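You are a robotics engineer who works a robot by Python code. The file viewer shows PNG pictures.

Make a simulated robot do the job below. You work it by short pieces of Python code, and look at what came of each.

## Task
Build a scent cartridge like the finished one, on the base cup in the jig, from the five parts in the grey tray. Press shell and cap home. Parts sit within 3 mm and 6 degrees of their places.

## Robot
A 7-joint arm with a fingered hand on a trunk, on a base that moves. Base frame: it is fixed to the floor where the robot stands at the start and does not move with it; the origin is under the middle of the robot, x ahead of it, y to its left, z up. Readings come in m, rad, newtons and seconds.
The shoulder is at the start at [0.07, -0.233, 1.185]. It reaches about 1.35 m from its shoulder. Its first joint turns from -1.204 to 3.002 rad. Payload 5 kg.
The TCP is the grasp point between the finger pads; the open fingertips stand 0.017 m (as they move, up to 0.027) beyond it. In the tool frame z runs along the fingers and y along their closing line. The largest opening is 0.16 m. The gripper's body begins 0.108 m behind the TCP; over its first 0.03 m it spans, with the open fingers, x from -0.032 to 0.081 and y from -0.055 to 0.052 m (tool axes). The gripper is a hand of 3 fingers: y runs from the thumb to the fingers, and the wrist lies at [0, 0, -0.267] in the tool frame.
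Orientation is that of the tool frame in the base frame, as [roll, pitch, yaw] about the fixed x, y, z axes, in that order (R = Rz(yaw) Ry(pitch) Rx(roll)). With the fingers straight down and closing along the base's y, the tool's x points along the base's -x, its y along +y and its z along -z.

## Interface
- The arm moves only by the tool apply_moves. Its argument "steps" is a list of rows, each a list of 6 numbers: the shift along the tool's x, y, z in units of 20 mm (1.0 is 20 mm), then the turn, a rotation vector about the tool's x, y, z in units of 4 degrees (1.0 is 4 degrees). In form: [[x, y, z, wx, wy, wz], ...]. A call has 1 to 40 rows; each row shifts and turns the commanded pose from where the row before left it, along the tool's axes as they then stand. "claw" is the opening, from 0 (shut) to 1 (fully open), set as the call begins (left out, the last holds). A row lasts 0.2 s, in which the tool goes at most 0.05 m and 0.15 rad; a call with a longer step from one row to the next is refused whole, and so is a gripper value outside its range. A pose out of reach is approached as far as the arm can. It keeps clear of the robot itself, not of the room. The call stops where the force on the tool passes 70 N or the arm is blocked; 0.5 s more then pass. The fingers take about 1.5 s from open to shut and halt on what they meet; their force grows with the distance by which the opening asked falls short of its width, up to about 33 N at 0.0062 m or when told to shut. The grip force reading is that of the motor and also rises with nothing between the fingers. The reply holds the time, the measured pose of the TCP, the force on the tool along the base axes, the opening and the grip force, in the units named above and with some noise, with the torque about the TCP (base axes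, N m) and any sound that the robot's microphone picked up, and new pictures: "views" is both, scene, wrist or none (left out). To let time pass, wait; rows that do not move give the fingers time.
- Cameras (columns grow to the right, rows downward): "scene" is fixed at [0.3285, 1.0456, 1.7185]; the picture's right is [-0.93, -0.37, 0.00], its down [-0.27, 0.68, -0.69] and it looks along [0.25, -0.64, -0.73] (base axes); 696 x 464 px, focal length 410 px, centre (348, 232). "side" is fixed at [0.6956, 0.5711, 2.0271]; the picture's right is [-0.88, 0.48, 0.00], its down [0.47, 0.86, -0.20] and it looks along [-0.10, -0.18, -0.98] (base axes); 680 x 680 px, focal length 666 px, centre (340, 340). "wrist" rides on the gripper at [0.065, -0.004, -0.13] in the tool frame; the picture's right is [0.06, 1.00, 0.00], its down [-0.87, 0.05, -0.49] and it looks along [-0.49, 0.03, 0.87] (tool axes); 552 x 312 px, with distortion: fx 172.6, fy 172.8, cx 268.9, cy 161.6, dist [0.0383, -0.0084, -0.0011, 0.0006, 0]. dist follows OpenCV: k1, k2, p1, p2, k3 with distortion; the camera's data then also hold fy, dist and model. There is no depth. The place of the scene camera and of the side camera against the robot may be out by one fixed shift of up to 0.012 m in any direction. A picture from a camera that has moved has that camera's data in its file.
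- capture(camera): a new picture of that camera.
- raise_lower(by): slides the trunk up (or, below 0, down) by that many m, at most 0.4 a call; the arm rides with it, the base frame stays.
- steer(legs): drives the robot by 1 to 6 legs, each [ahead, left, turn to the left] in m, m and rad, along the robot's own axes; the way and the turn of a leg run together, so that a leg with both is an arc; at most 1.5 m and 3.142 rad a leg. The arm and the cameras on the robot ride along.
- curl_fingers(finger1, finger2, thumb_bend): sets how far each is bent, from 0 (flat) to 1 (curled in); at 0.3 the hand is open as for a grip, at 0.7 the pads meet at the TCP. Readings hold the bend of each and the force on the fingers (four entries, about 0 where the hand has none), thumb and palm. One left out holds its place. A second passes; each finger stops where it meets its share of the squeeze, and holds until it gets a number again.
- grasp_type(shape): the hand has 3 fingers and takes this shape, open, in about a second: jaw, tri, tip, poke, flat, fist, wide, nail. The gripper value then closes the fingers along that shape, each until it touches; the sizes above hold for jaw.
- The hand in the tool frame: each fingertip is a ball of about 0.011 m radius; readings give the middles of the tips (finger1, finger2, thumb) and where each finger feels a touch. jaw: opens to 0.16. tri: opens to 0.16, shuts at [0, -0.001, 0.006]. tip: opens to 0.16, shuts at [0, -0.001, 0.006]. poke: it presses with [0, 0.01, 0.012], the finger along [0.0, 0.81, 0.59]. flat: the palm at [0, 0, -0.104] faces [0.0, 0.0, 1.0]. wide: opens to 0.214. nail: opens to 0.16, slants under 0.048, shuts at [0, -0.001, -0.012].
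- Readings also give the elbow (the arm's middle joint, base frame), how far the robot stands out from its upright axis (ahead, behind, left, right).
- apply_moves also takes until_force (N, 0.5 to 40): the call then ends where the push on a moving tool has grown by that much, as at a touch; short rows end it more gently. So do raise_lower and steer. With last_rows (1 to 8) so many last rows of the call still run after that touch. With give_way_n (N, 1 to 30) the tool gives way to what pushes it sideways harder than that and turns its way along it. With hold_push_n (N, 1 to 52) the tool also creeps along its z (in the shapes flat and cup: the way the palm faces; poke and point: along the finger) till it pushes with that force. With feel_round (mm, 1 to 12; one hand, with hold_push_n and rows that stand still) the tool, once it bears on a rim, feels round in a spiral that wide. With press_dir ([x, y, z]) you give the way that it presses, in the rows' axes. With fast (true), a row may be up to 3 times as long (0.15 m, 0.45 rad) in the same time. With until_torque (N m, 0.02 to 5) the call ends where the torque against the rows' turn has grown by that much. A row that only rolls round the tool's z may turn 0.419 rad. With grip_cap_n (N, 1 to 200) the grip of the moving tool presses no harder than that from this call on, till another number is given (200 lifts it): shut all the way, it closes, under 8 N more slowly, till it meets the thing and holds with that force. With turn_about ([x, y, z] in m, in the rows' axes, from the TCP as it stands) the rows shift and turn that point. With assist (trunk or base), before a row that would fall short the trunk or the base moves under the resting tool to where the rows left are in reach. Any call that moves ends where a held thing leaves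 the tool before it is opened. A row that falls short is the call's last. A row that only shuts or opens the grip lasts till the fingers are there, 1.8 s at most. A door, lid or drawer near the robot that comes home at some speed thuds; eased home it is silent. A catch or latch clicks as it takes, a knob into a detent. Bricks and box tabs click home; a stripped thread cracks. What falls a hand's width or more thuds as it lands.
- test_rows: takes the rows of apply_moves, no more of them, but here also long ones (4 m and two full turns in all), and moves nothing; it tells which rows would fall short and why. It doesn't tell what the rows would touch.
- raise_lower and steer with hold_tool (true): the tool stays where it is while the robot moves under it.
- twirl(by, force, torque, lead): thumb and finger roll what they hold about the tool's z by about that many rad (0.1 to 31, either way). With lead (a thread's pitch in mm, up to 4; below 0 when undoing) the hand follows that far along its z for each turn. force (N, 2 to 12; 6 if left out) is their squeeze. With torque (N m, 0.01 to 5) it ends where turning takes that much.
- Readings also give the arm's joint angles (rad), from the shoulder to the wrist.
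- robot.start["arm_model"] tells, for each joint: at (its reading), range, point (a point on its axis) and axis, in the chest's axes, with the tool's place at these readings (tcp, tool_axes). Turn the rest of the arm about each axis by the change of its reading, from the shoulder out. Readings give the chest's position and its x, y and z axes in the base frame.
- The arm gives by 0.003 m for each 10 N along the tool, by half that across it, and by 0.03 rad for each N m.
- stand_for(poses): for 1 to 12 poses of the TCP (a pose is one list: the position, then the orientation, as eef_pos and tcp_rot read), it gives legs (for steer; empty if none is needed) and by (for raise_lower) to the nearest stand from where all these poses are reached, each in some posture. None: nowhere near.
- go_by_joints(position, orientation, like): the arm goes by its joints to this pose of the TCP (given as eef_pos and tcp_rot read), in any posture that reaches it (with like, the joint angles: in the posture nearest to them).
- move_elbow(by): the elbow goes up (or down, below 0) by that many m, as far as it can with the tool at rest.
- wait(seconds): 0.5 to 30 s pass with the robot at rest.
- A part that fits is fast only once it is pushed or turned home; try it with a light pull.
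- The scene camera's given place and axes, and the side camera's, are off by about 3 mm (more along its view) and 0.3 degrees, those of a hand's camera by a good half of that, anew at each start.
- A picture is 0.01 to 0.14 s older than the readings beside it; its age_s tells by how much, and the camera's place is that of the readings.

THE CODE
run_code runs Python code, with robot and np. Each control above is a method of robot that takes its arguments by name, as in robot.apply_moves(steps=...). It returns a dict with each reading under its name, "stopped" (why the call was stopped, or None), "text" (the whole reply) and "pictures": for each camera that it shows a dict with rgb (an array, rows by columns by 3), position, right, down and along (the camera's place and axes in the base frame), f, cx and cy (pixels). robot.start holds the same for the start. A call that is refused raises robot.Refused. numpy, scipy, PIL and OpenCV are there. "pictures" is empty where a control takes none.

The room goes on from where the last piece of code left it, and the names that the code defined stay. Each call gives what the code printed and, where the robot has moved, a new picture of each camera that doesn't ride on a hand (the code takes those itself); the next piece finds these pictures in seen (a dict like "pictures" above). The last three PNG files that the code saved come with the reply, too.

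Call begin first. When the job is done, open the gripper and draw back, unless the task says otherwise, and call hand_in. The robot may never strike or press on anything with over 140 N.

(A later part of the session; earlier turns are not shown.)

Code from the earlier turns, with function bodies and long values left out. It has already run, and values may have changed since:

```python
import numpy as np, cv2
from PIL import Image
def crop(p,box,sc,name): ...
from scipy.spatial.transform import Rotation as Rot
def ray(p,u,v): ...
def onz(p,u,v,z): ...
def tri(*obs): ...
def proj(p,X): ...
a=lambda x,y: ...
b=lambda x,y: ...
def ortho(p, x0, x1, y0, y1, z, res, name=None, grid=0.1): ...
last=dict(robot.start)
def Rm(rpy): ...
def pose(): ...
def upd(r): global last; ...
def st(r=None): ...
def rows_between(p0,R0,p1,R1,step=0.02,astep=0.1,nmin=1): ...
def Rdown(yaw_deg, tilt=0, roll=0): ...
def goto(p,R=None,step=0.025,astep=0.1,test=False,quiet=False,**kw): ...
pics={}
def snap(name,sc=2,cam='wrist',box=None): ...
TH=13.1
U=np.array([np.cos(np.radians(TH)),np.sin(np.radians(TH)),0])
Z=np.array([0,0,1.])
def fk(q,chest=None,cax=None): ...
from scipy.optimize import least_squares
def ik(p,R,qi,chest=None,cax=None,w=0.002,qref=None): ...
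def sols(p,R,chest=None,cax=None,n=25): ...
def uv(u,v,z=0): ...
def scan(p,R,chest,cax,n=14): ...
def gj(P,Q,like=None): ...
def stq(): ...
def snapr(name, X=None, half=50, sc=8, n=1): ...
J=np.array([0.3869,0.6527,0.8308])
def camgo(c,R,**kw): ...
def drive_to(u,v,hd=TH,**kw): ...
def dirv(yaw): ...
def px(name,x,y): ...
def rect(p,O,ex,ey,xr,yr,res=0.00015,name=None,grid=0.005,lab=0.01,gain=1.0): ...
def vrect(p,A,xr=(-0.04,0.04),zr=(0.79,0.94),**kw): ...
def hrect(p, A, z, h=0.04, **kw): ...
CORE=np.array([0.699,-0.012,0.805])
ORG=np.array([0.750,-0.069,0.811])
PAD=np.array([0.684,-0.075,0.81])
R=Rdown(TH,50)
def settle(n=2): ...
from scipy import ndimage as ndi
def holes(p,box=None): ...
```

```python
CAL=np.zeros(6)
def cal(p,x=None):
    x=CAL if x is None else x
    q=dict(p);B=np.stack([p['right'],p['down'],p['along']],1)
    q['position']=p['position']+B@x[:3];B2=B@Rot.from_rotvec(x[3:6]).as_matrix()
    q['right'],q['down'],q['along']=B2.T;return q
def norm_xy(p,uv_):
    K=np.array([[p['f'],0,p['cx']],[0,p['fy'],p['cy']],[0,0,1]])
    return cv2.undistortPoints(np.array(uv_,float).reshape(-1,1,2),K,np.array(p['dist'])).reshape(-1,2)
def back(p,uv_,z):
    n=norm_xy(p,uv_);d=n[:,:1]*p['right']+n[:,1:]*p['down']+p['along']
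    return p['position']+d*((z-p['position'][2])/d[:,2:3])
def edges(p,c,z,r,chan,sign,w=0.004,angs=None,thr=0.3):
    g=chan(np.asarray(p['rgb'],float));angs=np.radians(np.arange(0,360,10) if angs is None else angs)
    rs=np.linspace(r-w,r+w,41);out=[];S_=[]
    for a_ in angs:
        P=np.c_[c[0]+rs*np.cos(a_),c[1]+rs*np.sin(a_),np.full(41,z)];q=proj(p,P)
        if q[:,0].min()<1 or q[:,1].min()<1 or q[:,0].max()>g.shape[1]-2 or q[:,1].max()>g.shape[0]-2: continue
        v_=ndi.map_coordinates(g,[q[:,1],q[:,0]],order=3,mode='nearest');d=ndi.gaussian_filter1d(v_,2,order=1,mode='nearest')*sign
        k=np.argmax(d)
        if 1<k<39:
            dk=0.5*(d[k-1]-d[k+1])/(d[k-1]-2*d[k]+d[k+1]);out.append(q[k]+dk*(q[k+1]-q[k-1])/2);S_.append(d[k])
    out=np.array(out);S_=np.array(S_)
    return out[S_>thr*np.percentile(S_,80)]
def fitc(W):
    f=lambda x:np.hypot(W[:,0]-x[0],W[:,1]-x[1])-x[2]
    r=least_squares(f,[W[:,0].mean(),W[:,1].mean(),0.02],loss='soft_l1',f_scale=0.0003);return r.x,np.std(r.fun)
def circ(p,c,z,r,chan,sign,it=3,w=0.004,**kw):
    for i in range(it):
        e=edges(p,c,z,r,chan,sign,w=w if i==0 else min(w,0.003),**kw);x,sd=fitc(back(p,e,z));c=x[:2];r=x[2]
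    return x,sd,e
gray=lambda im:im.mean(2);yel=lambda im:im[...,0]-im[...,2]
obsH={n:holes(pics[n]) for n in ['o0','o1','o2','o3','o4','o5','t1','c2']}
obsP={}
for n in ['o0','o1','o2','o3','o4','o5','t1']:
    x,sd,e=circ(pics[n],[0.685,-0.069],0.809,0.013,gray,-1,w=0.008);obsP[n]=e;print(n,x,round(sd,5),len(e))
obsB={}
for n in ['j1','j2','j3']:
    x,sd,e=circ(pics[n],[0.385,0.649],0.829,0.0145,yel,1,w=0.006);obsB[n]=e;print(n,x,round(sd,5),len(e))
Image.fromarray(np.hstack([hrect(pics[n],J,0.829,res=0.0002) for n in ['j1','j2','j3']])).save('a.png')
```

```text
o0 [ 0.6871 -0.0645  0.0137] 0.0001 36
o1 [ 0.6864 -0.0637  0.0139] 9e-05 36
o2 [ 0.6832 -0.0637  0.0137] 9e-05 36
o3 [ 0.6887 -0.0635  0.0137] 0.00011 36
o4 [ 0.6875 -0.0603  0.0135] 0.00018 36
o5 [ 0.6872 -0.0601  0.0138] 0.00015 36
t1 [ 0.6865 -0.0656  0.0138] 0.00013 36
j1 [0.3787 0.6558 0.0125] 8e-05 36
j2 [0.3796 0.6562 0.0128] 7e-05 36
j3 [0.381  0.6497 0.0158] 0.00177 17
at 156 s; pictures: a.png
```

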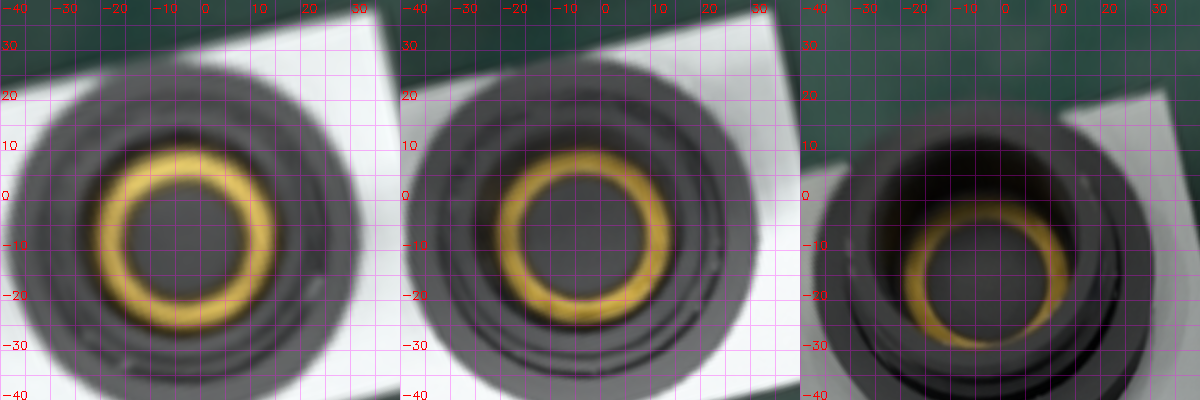

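```python
obsB={}
for n in ['j1','j2','j3']:
    x,sd,e=circ(pics[n],[0.383,0.657],0.820,0.013,yel,1,w=0.004);obsB[n]=e;print(n,x,round(sd,5),len(e))
def res_all(x,verbose=False):
    c=x[:6];ox,oy,oz,orad,oang=x[6:11];px_,py_,pz,pr=x[11:15];bx,by,bz,br=x[15:19];out=[]
    for n,h in obsH.items():
        p=cal(pics[n],c);a_=oang+np.arange(6)*np.pi/3
        q=proj(p,np.c_[ox+orad*np.cos(a_),oy+orad*np.sin(a_),np.full(6,oz)])
        d=h[:,None]-q[None];k=np.argmin((d**2).sum(2),1);r_=d[np.arange(len(h)),k];out.append(r_.ravel())
        if verbose: print(n,r_.mean(0),r_.std(0))
    for ob,(cx_,cy_,cz_,cr) in ((obsP,x[11:15]),(obsB,x[15:19])):
        for n,e in ob.items():
            p=cal(pics[n],c);W=back(p,e,cz_);dist=np.linalg.norm(W.mean(0)-p['position'])
            r_=(np.hypot(W[:,0]-cx_,W[:,1]-cy_)-cr)/dist*172;out.append(r_*0.5)
            if verbose: print(n,fitc(W)[0]-[cx_,cy_,cr])
    out.append(c[:3]/0.002*0.5);out.append(c[3:]/0.004*0.5)
    return np.concatenate(out)
x0=np.r_[np.zeros(6),0.75,-0.061,0.81,0.0163,np.radians(-12.1),0.686,-0.063,0.809,0.0135,0.383,0.657,0.82,0.013]
r_=least_squares(res_all,x0,x_scale=0.001);print(r_.x*1000);res_all(r_.x,True);
```

```text
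j1 [0.3806 0.6565 0.013 ] 8e-05 36
j2 [0.3816 0.6573 0.0135] 8e-05 36
j3 [0.3805 0.6585 0.0137] 0.00015 35
[   0.1833   -2.4449    0.1017   -8.9285    8.1256   -1.8963  750.3236  -61.0035  811.0721   16.1954 -205.3723  686.8448  -62.9261  810.442
   13.6512  380.4463  659.0966  818.489    13.5766]
o0 [ 0.0109 -0.3206] [0.0587 0.0826]
o1 [0.9819 0.2695] [0.0555 0.0241]
o2 [-0.8685  0.5522] [0.0555 0.0292]
o3 [-0.0786 -0.3575] [0.0593 0.0673]
o4 [-0.0462  0.4291] [0.0562 0.0482]
o5 [-0.0882 -0.6896] [0.049  0.0624]
t1 [ 0.2312 -0.0492] [0.1218 0.111 ]
c2 [-0.2119  0.0121] [0.613  0.6296]
o0 [-0.0004 -0.0001 -0.    ]
o1 [0.0012 0.0007 0.0001]
o2 [-0.001  -0.0009 -0.    ]
o3 [-0.     -0.0007  0.    ]
o4 [-0.0005  0.0006 -0.0002]
o5 [0.0009 0.0003 0.    ]
t1 [-0.0002  0.0003  0.0001]
j1 [-0.0001 -0.0005 -0.0006]
j2 [ 0.0003 -0.0004 -0.    ]
j3 [-0.0001  0.0003  0.0002]
at 156 s; pictures: none, as the robot has not moved
```

```python
CAL=r_.x[:6].copy()
ORG=r_.x[6:9].copy();PAD=r_.x[11:14].copy();J=r_.x[15:18].copy()
def cp(n): return cal(pics[n])
def overlay(n,X,half,sc,circs=(),pts=(),gain=1.0,p=None,gamma=1.0):
    p=p or cp(n);u_,v_=proj(p,X)[0];hw,hh=(half,half) if np.isscalar(half) else half
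    box=(int(u_-hw),int(v_-hh),int(u_+hw),int(v_+hh))
    a_=np.clip(255*(np.asarray(p['rgb'],float)*gain/255)**gamma,0,255).astype(np.uint8)
    im=Image.fromarray(a_).crop(box);im=np.array(im.resize((im.width*sc,im.height*sc),Image.BICUBIC).rotate(180))
    im=np.ascontiguousarray(im);T=lambda q:np.c_[(box[2]-q[:,0]-0.5)*sc,(box[3]-q[:,1]-0.5)*sc]
    a_=np.radians(np.arange(0,360,6))
    for (c,z,r,col) in circs:
        for q in T(proj(p,np.c_[c[0]+r*np.cos(a_),c[1]+r*np.sin(a_),np.full(len(a_),z)])): cv2.circle(im,(int(q[0]),int(q[1])),1,col,-1)
    for (P,col) in pts:
        for q in T(proj(p,P)): cv2.circle(im,(int(q[0]),int(q[1])),2,col,-1)
    if n in pics: pics[n]['box']=box;pics[n]['sc']=sc
    return im
RED=(255,0,0);GRN=(0,255,0);BLU=(60,120,255);YEL=(255,255,0);MAG=(255,0,255)
def save(name,*ims,vert=False):
    if vert:
        w_=max(i.shape[1] for i in ims);Image.fromarray(np.vstack([np.pad(i,((0,0),(0,w_-i.shape[1]),(0,0))) for i in ims])).save(name+'.png')
    else:
        h_=max(i.shape[0] for i in ims);Image.fromarray(np.hstack([np.pad(i,((0,h_-i.shape[0]),(0,0),(0,0))) for i in ims])).save(name+'.png')
cs=[(J,0.8185,0.0136,YEL),(J,0.8265,0.0205,RED),(J,0.8265,0.0245,GRN),(J,0.821,0.028,BLU),(J,0.819,0.0355,MAG)]
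save('a',overlay('j4',J,(90,50),6,cs,gamma=0.6),overlay('j3',J,(90,55),6,cs,gamma=0.6),vert=True)
# core axis from the top views
print(tri(px('c1',390,300),px('o4',548,80),px('o5',795,252)))
```

```text
(array([0.7028, 0.0002, 0.8608]), [0.0018742265579768415, 0.0008557064857318378, 0.0018199184122429234])
at 156 s; pictures: a.png
```

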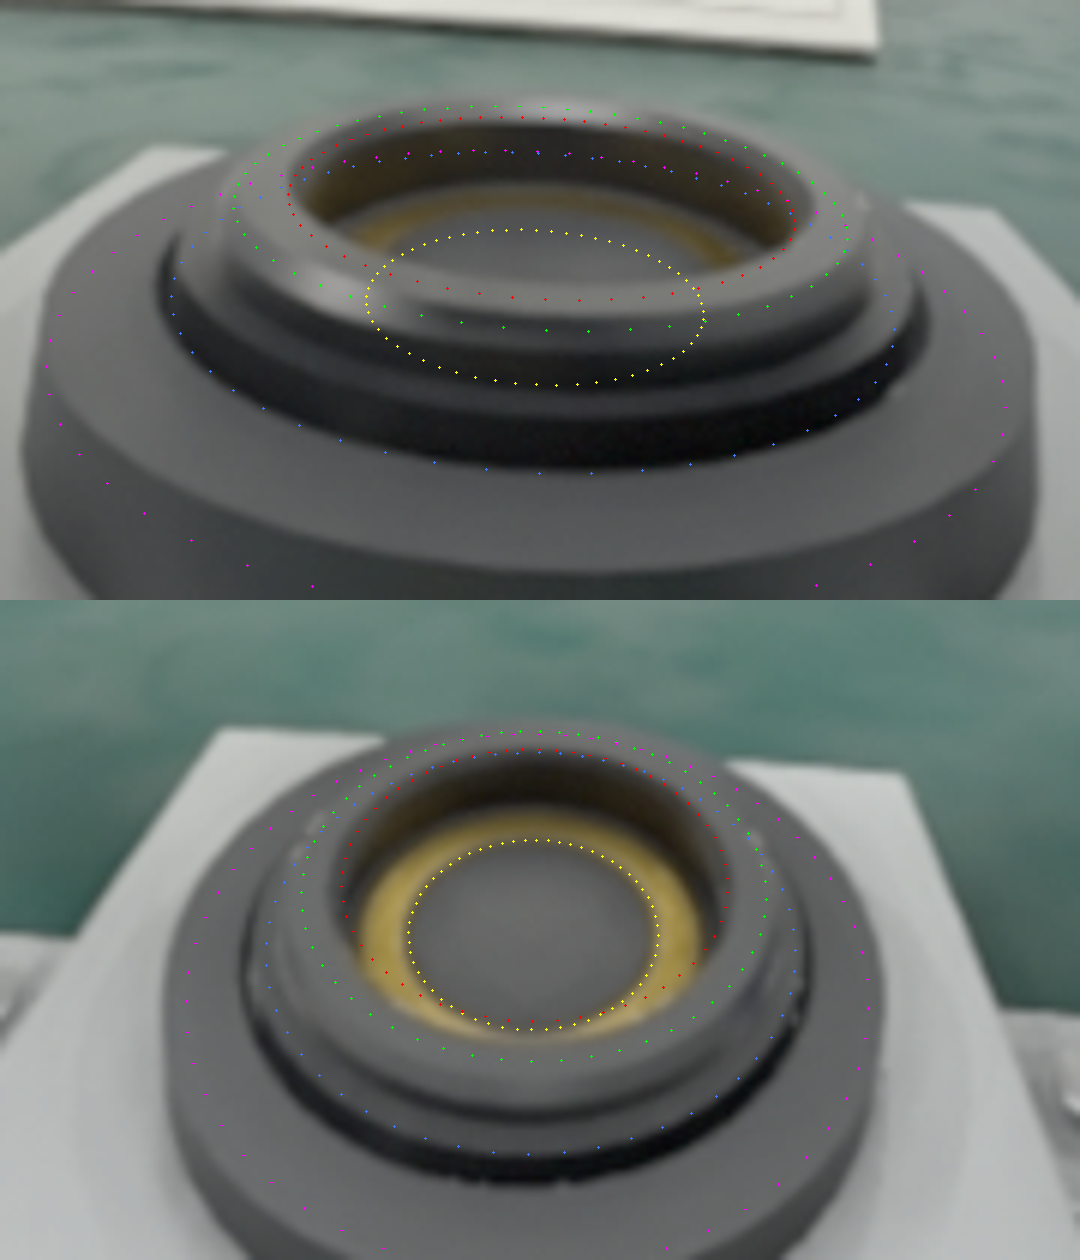

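```python
goto(uv(0.55,0.1,1.05),Rdown(TH+90),step=0.04,astep=0.14);stq()
def claw(w,n=3,**kw):
    r=upd(robot.apply_moves(steps=[[0]*6]*n,claw=float(w),**kw));return r
ims=[];ims2=[]
for sh in ['jaw','tri','nail']:
    upd(robot.grasp_type(shape=sh));row=[];row2=[]
    for w_ in [0.5,0.36,0.28,0.18]:
        r=claw(w_,6);print(sh,w_,r['width'],np.array(r['fingertips']).ravel(),r['bend'])
        if w_ in (0.36,0.18):
            p=robot.capture(camera='wrist')['pictures']['wrist'];row.append(np.asarray(p['rgb'])[::-1,::-1])
            p=robot.capture(camera='scene')['pictures']['scene'];u_,v_=proj(p,pose()[0]+Z*0.05)[0].astype(int)
            row2.append(cv2.resize(np.asarray(p['rgb'])[max(v_-50,0):v_+50,u_-50:u_+50].astype(np.uint8),(400,400),interpolation=cv2.INTER_CUBIC))
    ims.append(np.hstack(row));ims2.append(np.vstack(row2))
save('a',*[i.astype(np.uint8) for i in ims],vert=True);save('b',*ims2)
```

```text
t 159.9 pos [0.514  0.2241 1.0497] rot [ 3.138  0.006 -1.345] F [-0.7, -0.5, 0.0] T [-0.01, -0.01, -0.01] w 0.1386 ff 0.1 stop None
   q [ 1.758  1.04  -2.004  2.138 -1.292 -0.065 -0.487] elb [ 0.33 -0.25  1.53] chest [-0.05  0.45  1.49]
jaw 0.5 0.0792 [ 0.0154  0.0509  0.0052 -0.0147  0.0501  0.0057  0.0006 -0.0511  0.0053] [0.5, 0.5, 0.5]
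jaw 0.36 0.0571 [ 0.0146  0.0388  0.0057 -0.0148  0.0388  0.0059  0.0004 -0.041   0.0042] [0.56, 0.56, 0.56]
jaw 0.28 0.0441 [ 0.0146  0.0327  0.0058 -0.0145  0.0332  0.0065  0.0007 -0.0353  0.0055] [0.59, 0.59, 0.59]
jaw 0.18 0.0278 [ 0.0147  0.0256  0.0061 -0.015   0.0248  0.0058 -0.0011 -0.0265  0.0051] [0.63, 0.63, 0.63]
tri 0.5 0.0794 [ 0.0148  0.0502  0.0065 -0.0154  0.0497  0.0061  0.0001 -0.0518  0.0057] [0.5, 0.5, 0.5]
tri 0.36 0.057 [ 0.0151  0.039   0.0063 -0.0147  0.0387  0.0059  0.0002 -0.0406  0.0053] [0.56, 0.56, 0.56]
tri 0.28 0.0448 [ 0.0148  0.0313  0.0057 -0.0153  0.0324  0.0053 -0.0002 -0.0347  0.0052] [0.59, 0.59, 0.59]
tri 0.18 0.0274 [ 0.0148  0.0243  0.007  -0.0155  0.0238  0.0069 -0.0001 -0.026   0.0049] [0.63, 0.63, 0.63]
nail 0.5 0.08 [ 0.0148  0.0501  0.0055 -0.0153  0.0504  0.006   0.0001 -0.0519  0.0054] [0.5, 0.5, 0.5]
nail 0.36 0.0573 [ 0.0145  0.0388 -0.0041 -0.0151  0.0387 -0.0042 -0.0005 -0.0404 -0.0061] [0.58, 0.58, 0.42]
nail 0.28 0.0435 [ 0.0144  0.0322 -0.0124 -0.0151  0.0326 -0.0119 -0.0005 -0.0337 -0.0126] [0.63, 0.63, 0.5]
nail 0.18 0.0281 [ 0.0153  0.0246 -0.0119 -0.0149  0.0254 -0.0118 -0.0006 -0.0266 -0.0132] [0.68, 0.68, 0.53]
at 189 s; pictures: scene, side, a.png, b.png
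```

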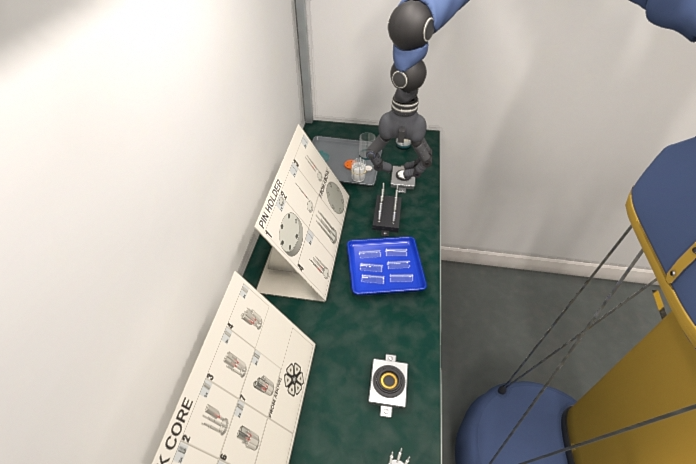

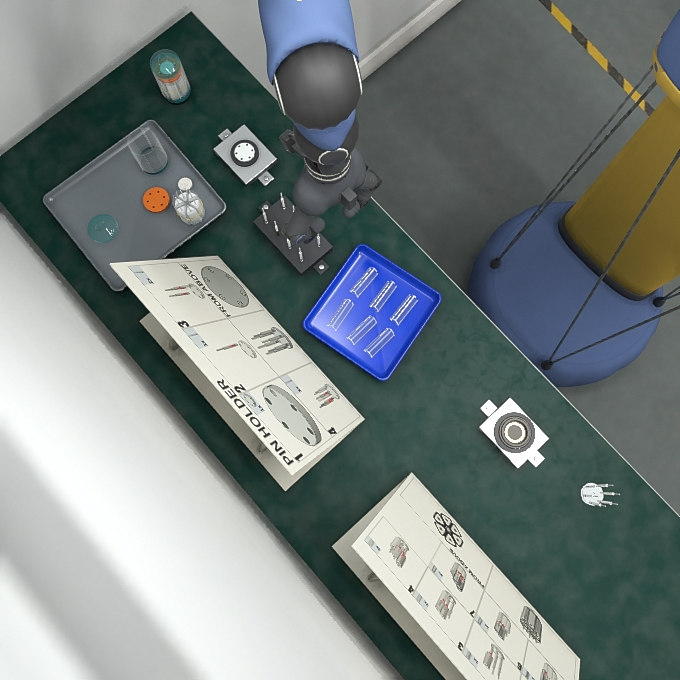

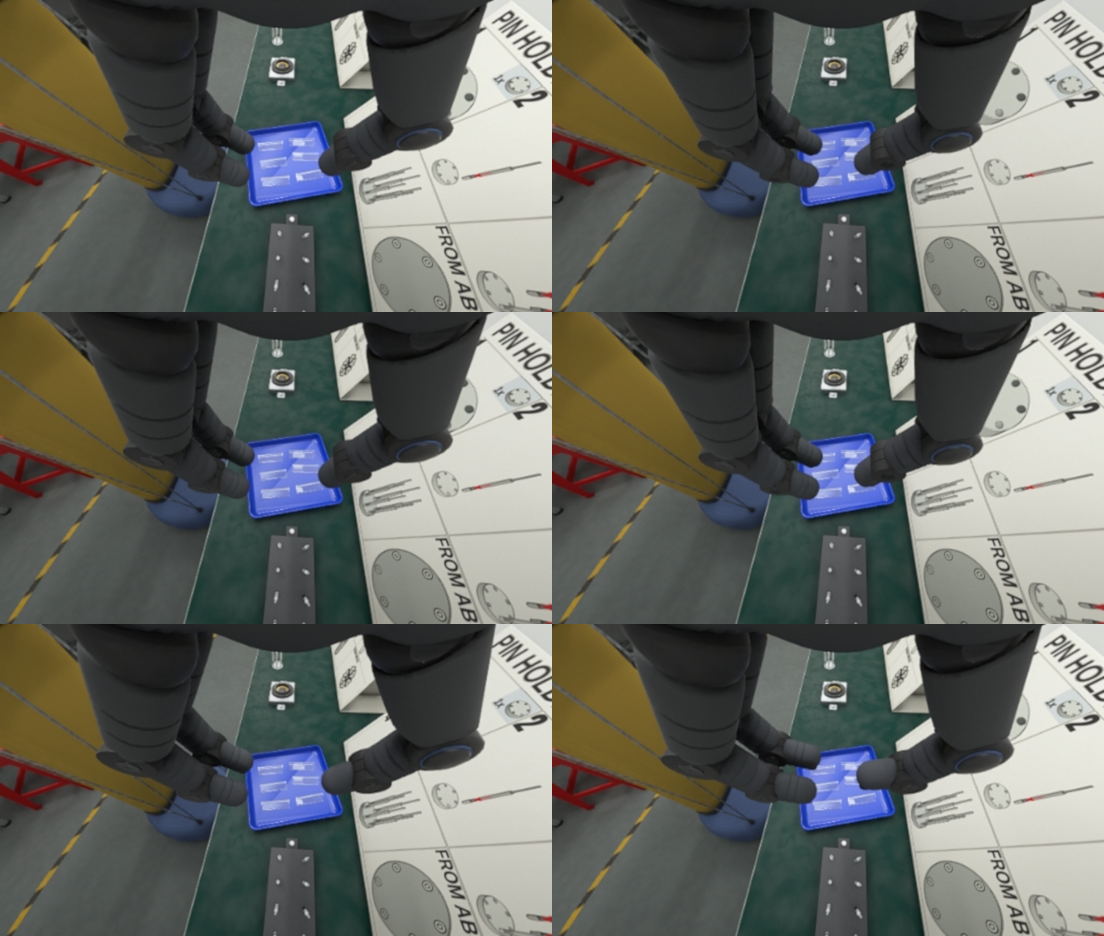

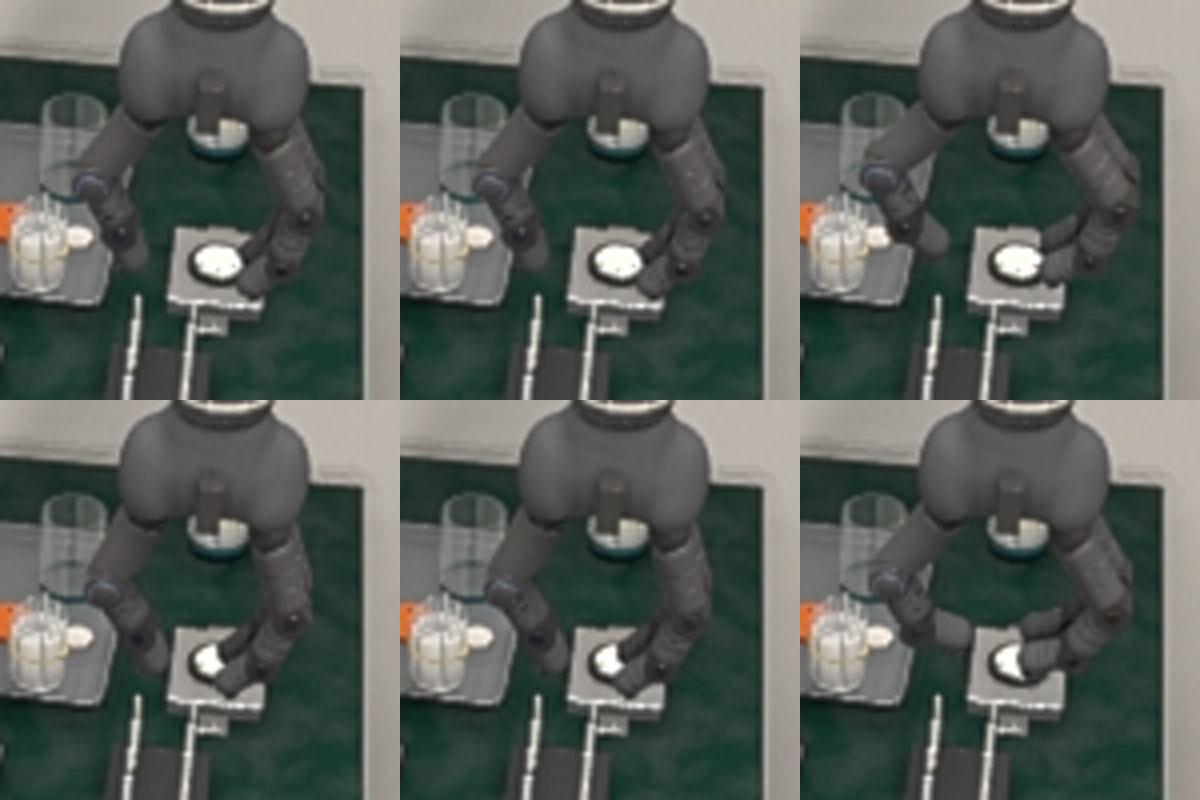

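```python
upd(robot.grasp_type(shape='jaw'));claw(0.5,4)
CORE=np.array([0.7025,-0.0005,0.805])
goto(np.r_[CORE[:2],1.03],Rdown(TH+90),step=0.03);stq()
goto(np.r_[CORE[:2],0.925],Rdown(TH+90),step=0.015);settle();st()
snapr('k0',CORE+Z*0.05,half=60,sc=8,n=4)
save('a',hrect(cp('k0'),CORE,0.862),hrect(cp('o2'),CORE,0.862),hrect(cp('o5'),CORE,0.862))
save('b',vrect(cp('c1'),CORE,zr=(0.79,0.9)),vrect(cp('f3'),CORE,zr=(0.79,0.9)))
```

```text
t 195.4 pos [0.7013 0.0002 1.0347] rot [ 3.14   0.003 -1.345] F [0.4, -0.1, 0.0] T [-0.01, 0.01, 0.0] w 0.079 ff 0.0 stop None
   q [ 1.794  1.133 -2.096  1.573 -1.246  0.087 -1.124] elb [ 0.29 -0.27  1.53] chest [-0.05  0.44  1.49]
t 198.0 pos [ 0.7043 -0.002   0.9249] rot [-3.141 -0.008 -1.342] F [0.3, -0.6, 0.1] T [-0.02, 0.02, 0.02] w 0.079 ff 0.1 stop None
t 198.5 pos [ 0.7043 -0.002   0.9251] rot [-3.141 -0.008 -1.343] F [0.6, -0.6, -0.1] T [0.0, 0.02, -0.01] w 0.079 ff 0.0 stop None
at 199 s; pictures: scene, side, k0.png, a.png, b.png
```

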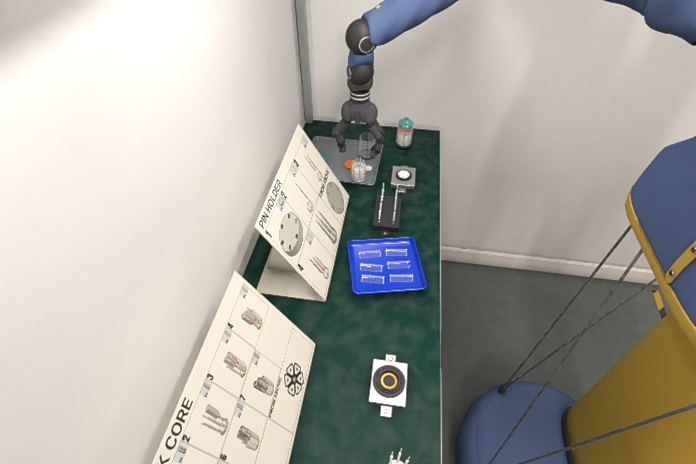

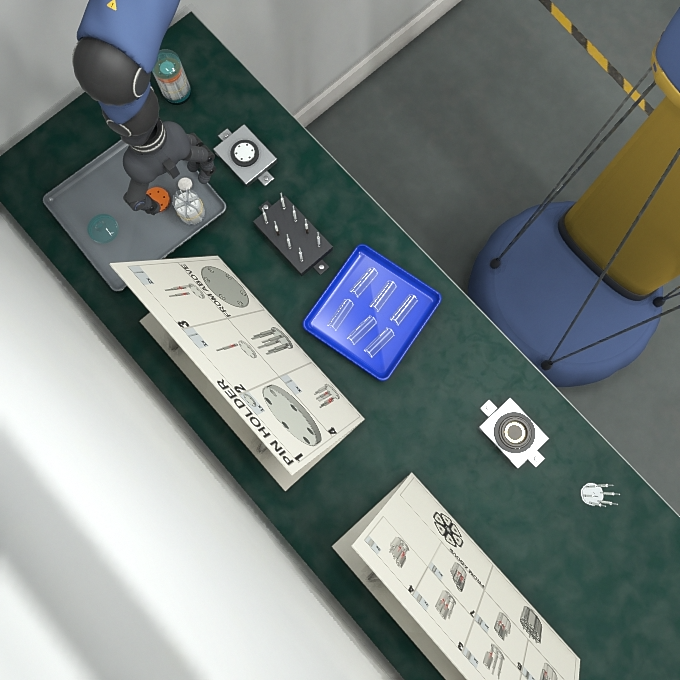

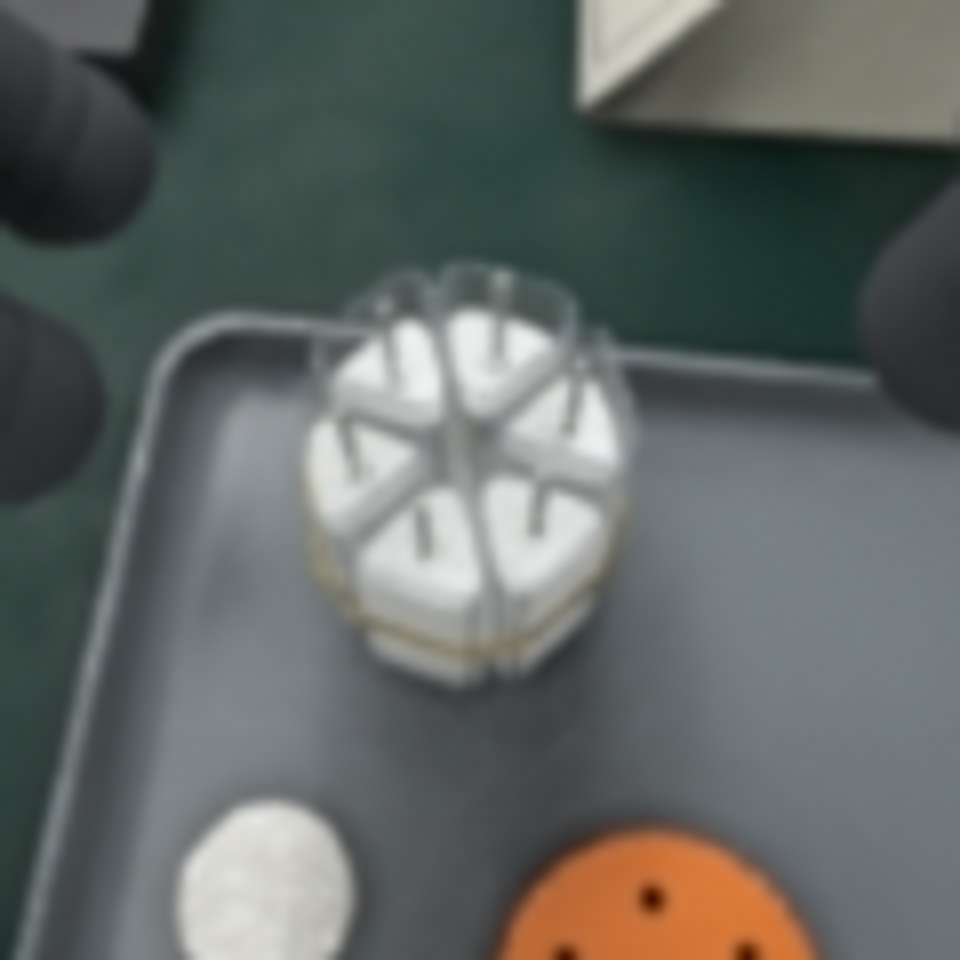

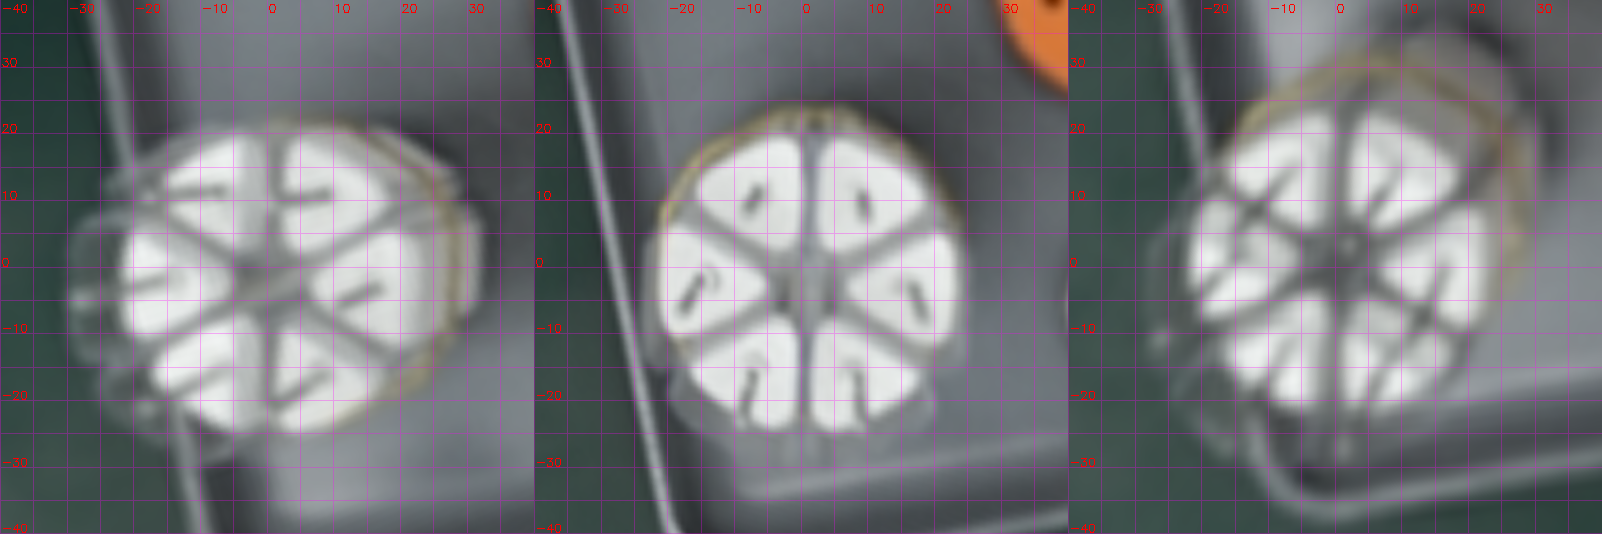

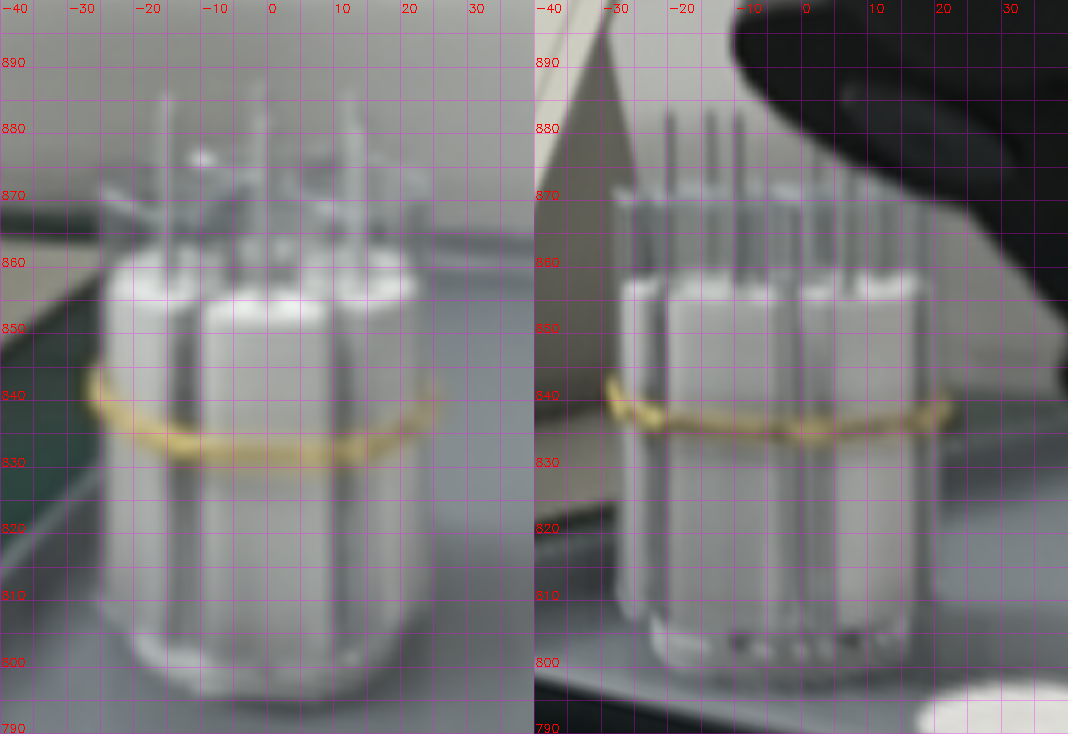

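```python
def err(p,R):
    p0,R0=pose();return p-p0,Rot.from_matrix(R@R0.T).as_rotvec()
def fine(p,R,tol=0.0004,atol=0.003,n=5,verbose=False,gain=0.8,**kw):
    p=np.array(p,float)
    for i in range(n):
        e,a_=err(p,R)
        if verbose: print('  err',(e*1000).round(2),(a_*1000).round(1))
        if np.abs(e).max()<tol and np.abs(a_).max()<atol: break
        p0,R0=pose();row=list(R0.T@e*gain/0.02)+list(np.degrees(R0.T@a_*gain)/4)
        r=upd(robot.apply_moves(steps=[[float(x) for x in row],[0]*6,[0]*6],**kw))
        if r['stopped']: print(r['stopped']);break
    e,a_=err(p,R);print('fine err',(e*1000).round(2),(a_*1000).round(1),'F',last['force'])
CORE=np.array([0.7005,-0.0005,0.803])
Rk=Rdown(88.5)
g=np.r_[CORE[:2],0.859]-Rk[:,1]*0.0008
goto(g+Z*0.05,Rk,claw=0.45);fine(g+Z*0.05,Rk,verbose=True)
goto(g,Rk,step=0.01,until_force=3);fine(g,Rk,verbose=True)
snapr('k1',CORE+Z*0.05,half=80,sc=6,n=4)
save('a',hrect(cp('k1'),CORE,0.859))
```

```text
t 199.7 pos [ 0.701  -0.0005  0.9078] rot [-3.137 -0.002 -1.59 ] F [-0.5, -0.6, 0.2] T [0.01, 0.0, 0.01] w 0.071 ff 0.1 stop None
  err [ 0.3  -0.02  1.2 ] [ 2.1  4.5 -7. ]
  err [ 0.8  -1.02  0.1 ] [0.1 4.6 0. ]
  err [-0.3   1.58 -0.8 ] [-6.1 -2.4  0. ]
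  err [-0.5  -0.12  1.4 ] [1.1 2.6 0. ]
  err [ 0.7  -0.82 -0.7 ] [1.1 2.6 0. ]
fine err [ 1.2  -0.42  1.  ] [ 0.8 -7.6  0. ] F [-0.3, 0.8, 0.0]
t 205.9 pos [ 0.7023 -0.0011  0.8603] rot [ 3.141  0.002 -1.595] F [0.3, -0.1, -0.9] T [0.0, 0.0, -0.02] w 0.0714 ff 0.0 stop None
  err [-1.    0.58 -1.3 ] [-2.  -0.5 -2. ]
  err [-1.   -0.92 -0.2 ] [-2.  -0.5  0. ]
  err [ 1.    1.68 -2.4 ] [ 6.  -0.6  1. ]
  err [-0.1  -0.32  1.4 ] [ 1.2  7.6 -2. ]
  err [-1.1  -1.52  0.4 ] [-6.   0.7 -2. ]
fine err [0.2  1.28 0.5 ] [ 3.9 -3.7 -1. ] F [-0.3, -1.4, 0.1]
at 209 s; pictures: scene, side, k1.png, a.png
```

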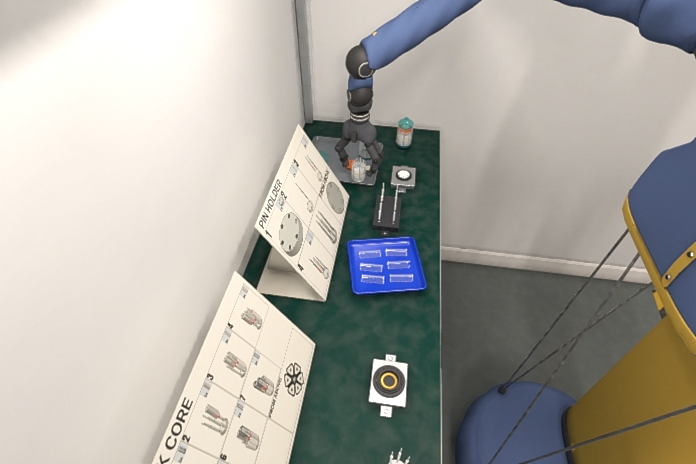

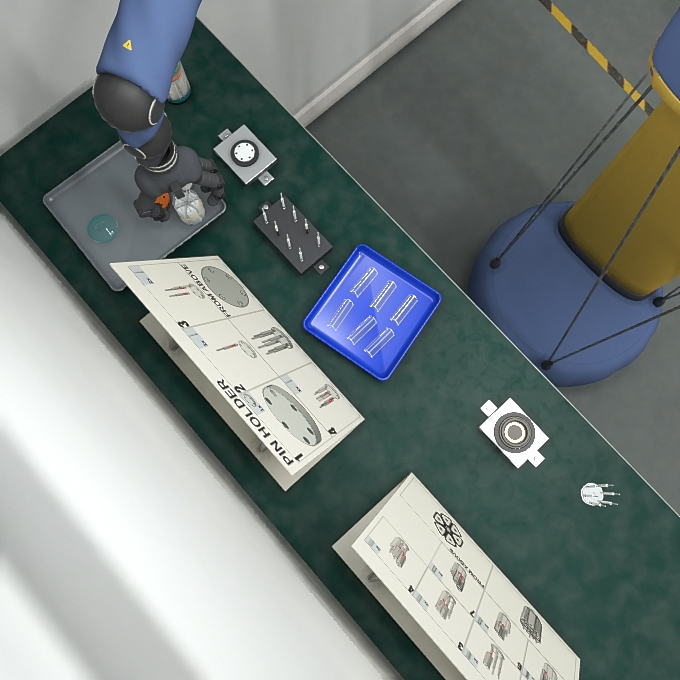

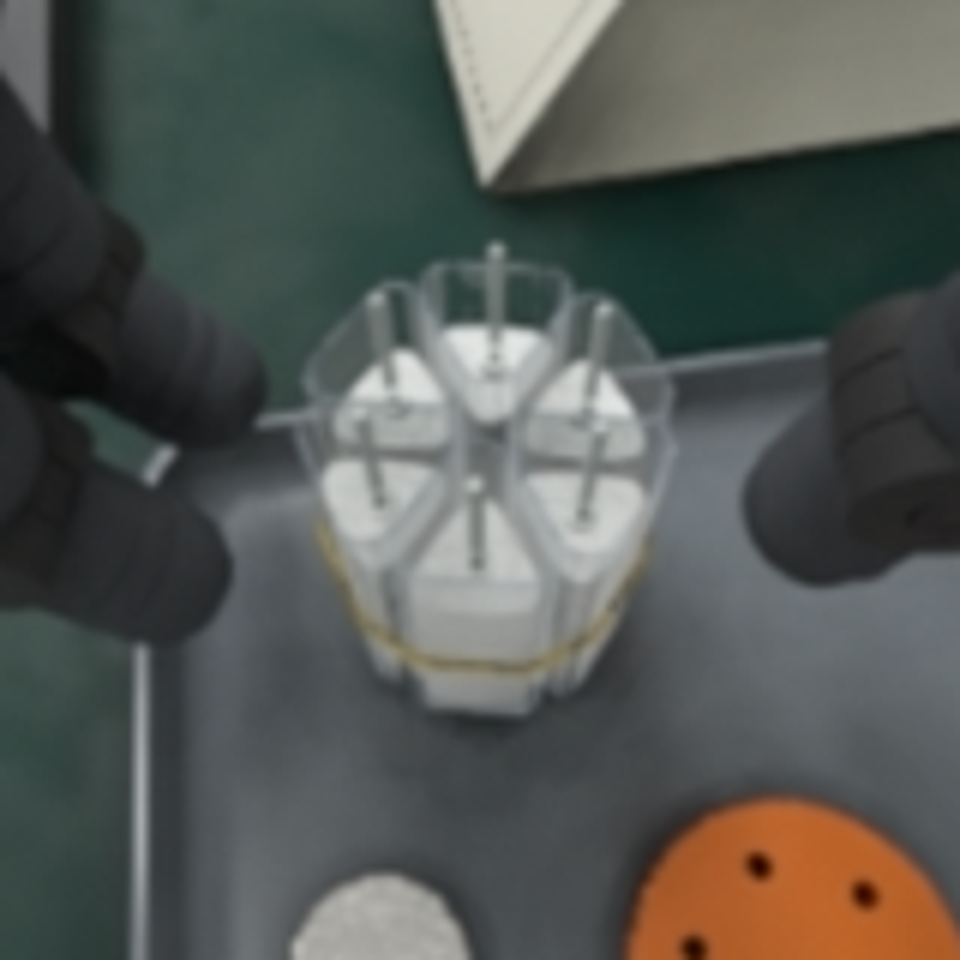

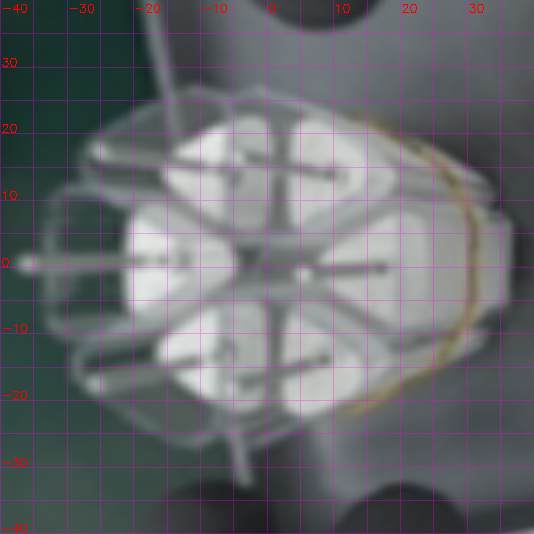

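```python
def grab(n=3):
    ims=[]
    for i in range(n):
        p=robot.capture(camera='wrist')['pictures']['wrist'];ims.append(np.asarray(p['rgb'],float))
    p=dict(p);p['rgb']=np.mean(ims,0);p['tcp']=pose();return p
def mv(d,rot=(0,0,0),n=1,still=2,**kw):
    # relative move in base axes (m, rad)
    R0=pose()[1];row=list(R0.T@np.array(d,float)/n/0.02)+list(np.degrees(R0.T@np.array(rot,float)/n)/4)
    return upd(robot.apply_moves(steps=[[float(x) for x in row]]*n+[[0]*6]*still,**kw))
p0=cal(grab());h0=holes(p0);W0=back(p0,h0,ORG[2]).mean(0);e0=pose()[0];cum=np.zeros(3)
for d in [(0,0,0)]+[(0.0005,0,0)]*4+[(-0.0005,0,0)]*4+[(0,0.0005,0)]*4+[(0,-0.0005,0)]*4:
    mv(d);cum+=d;p=cal(grab());h=holes(p)
    print('cmd',(cum*1000).round(2),'read',((pose()[0]-e0)*1000).round(2),'img',((W0-back(p0,h,ORG[2]).mean(0))*1000).round(2)[:2],last['tcp_rot'],len(h))
```

```text
cmd [0. 0. 0.] read [0.1 0.2 0. ] img [0.02 0.11] [3.138, -0.004, -1.596] 6
cmd [0.5 0.  0. ] read [0.1 0.2 0. ] img [0.02 0.09] [3.138, -0.004, -1.596] 6
cmd [1. 0. 0.] read [ 1.1 -0.7 -1.5] img [ 0.67 -0.63] [3.138, -0.004, -1.596] 6
cmd [1.5 0.  0. ] read [-0.1 -0.1  0.4] img [ 1.25 -0.71] [3.138, -0.004, -1.596] 6
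cmd [2. 0. 0.] read [ 1.5  0.2 -0.1] img [ 1.75 -0.57] [3.138, -0.004, -1.596] 6
cmd [1.5 0.  0. ] read [ 1.5  0.2 -0.1] img [ 1.78 -0.54] [3.138, -0.004, -1.596] 6
cmd [1. 0. 0.] read [ 0.   0.7 -0.6] img [ 0.51 -0.1 ] [3.138, -0.004, -1.596] 6
cmd [0.5 0.  0. ] read [ 0.   0.6 -0.7] img [ 0.44 -0.11] [3.138, -0.004, -1.596] 6
cmd [0. 0. 0.] read [ 0.   0.7 -0.6] img [ 0.46 -0.11] [3.138, -0.004, -1.596] 6
cmd [0.  0.5 0. ] read [-1.9  0.6 -0.9] img [-0.69  0.94] [3.138, -0.004, -1.596] 6
cmd [0. 1. 0.] read [-1.9  0.6 -1. ] img [-0.76  0.96] [3.138, -0.004, -1.596] 6
cmd [0.  1.5 0. ] read [-0.2  1.2 -1.8] img [-0.58  2.02] [3.138, -0.004, -1.596] 6
cmd [0. 2. 0.] read [0.9 1.6 0.6] img [0.67 2.26] [3.138, -0.004, -1.596] 6
cmd [0.  1.5 0. ] read [-1.2  3.1 -0.3] img [-0.39  1.86] [3.138, -0.004, -1.596] 6
cmd [0. 1. 0.] read [-0.7  0.5  1.6] img [-0.77  0.33] [3.138, -0.004, -1.596] 6
cmd [0.  0.5 0. ] read [-0.8  0.5  1.5] img [-0.82  0.3 ] [3.138, -0.004, -1.596] 6
cmd [0. 0. 0.] read [-1.8  1.2  1.1] img [-1.37 -0.14] [3.138, -0.004, -1.596] 6
at 221 s; pictures: scene, side
```

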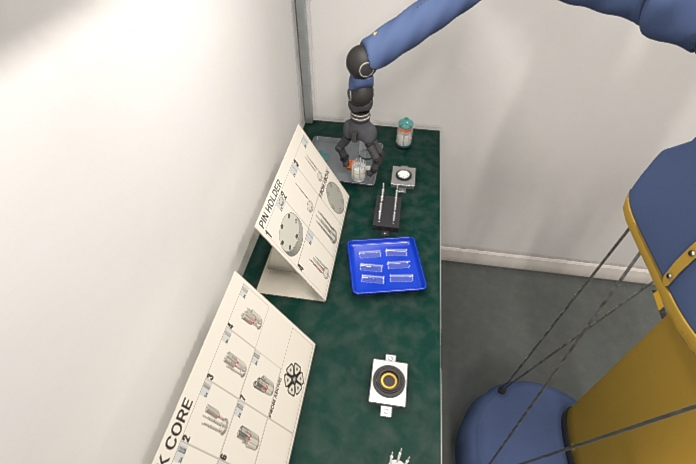

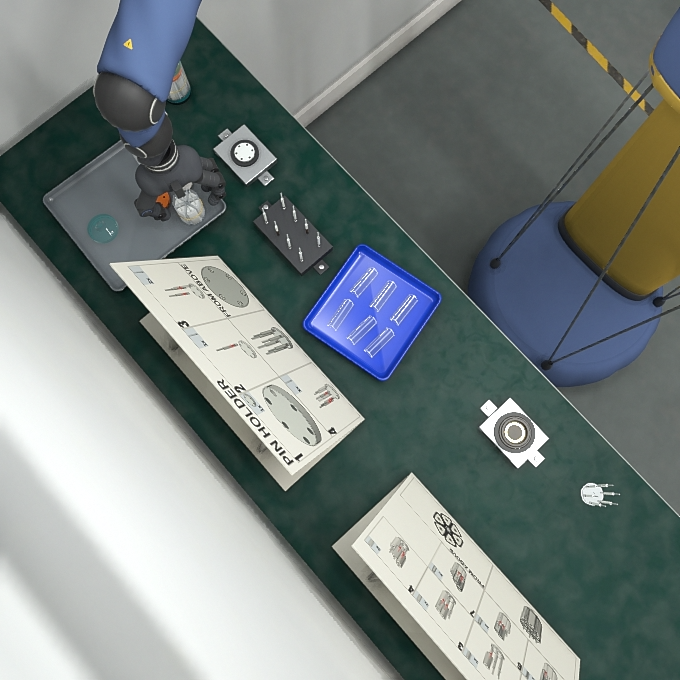

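```python
mv((0.001,0.001,0))
snapr('k1',CORE+Z*0.05,half=80,sc=6,n=4)
r=claw(0.0,8,grip_cap_n=12);print(r['text'])
snapr('k2',CORE+Z*0.05,half=80,sc=6,n=4)
r=mv((0,0,0.03),n=5);st();print(r['fingertips'],r['finger forces'])
snapr('k3',CORE+Z*0.08,half=80,sc=6,n=4);
```

```text
time_s: 224.7
eef_pos: [0.7003, -0.0022, 0.8578]
tcp_rot: [3.138, -0.004, -1.596]
force: [-0.1, 0.1, -0.2]
mean force: [0.08, 0.07, -0.09]
ft_torque: [-0.01, -0.03, -0.01]
width: 0.0394
finger_force: 11.5
shape: jaw
bend: [0.61, 0.6, 0.6]
finger forces: [4.6, 5.5, 0.0, 0.0, 10.7, 0.0]
fingertips: [[0.0153, 0.0285, 0.0059], [-0.0156, 0.0292, 0.0072], [0.0004, -0.0326, 0.0051]]
touch: [[0.0103, 0.0215, 0.0063], [-0.0106, 0.0236, 0.0064], [0.0004, -0.0221, 0.0053]]
joint angles: [1.567, 1.038, -2.169, 1.435, -0.977, 0.068, -0.883]
elbow: [0.3799, -0.162, 1.4594]
joints allow a turn about the tool's z of: [4.014, -2.269]
trunk travel left (down, up): [-0.87, 0.07]
robot x, y, heading: [-0.16, 0.426, 0.243]
stands out: [0.815, 0.28, 0.28, 0.8]
chest position: [-0.1507, 0.4205, 1.4835]
chest axes: [[0.9707, 0.2404, -0.0041], [-0.2404, 0.9707, 0.0059], [0.0054, -0.0047, 1.0]]
t 226.2 pos [0.7027 0.0001 0.8875] rot [ 3.138 -0.004 -1.596] F [0.5, 0.0, -0.4] T [0.02, 0.0, 0.01] w 0.0394 ff 10.8 stop None
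[[0.0153, 0.0285, 0.0059], [-0.0156, 0.0292, 0.0072], [0.0004, -0.0326, 0.0051]] [4.9, 5.4, 0.1, 0.1, 10.6, 0.1]
at 226 s; pictures: scene, side, k1.png, k2.png, k3.png
```

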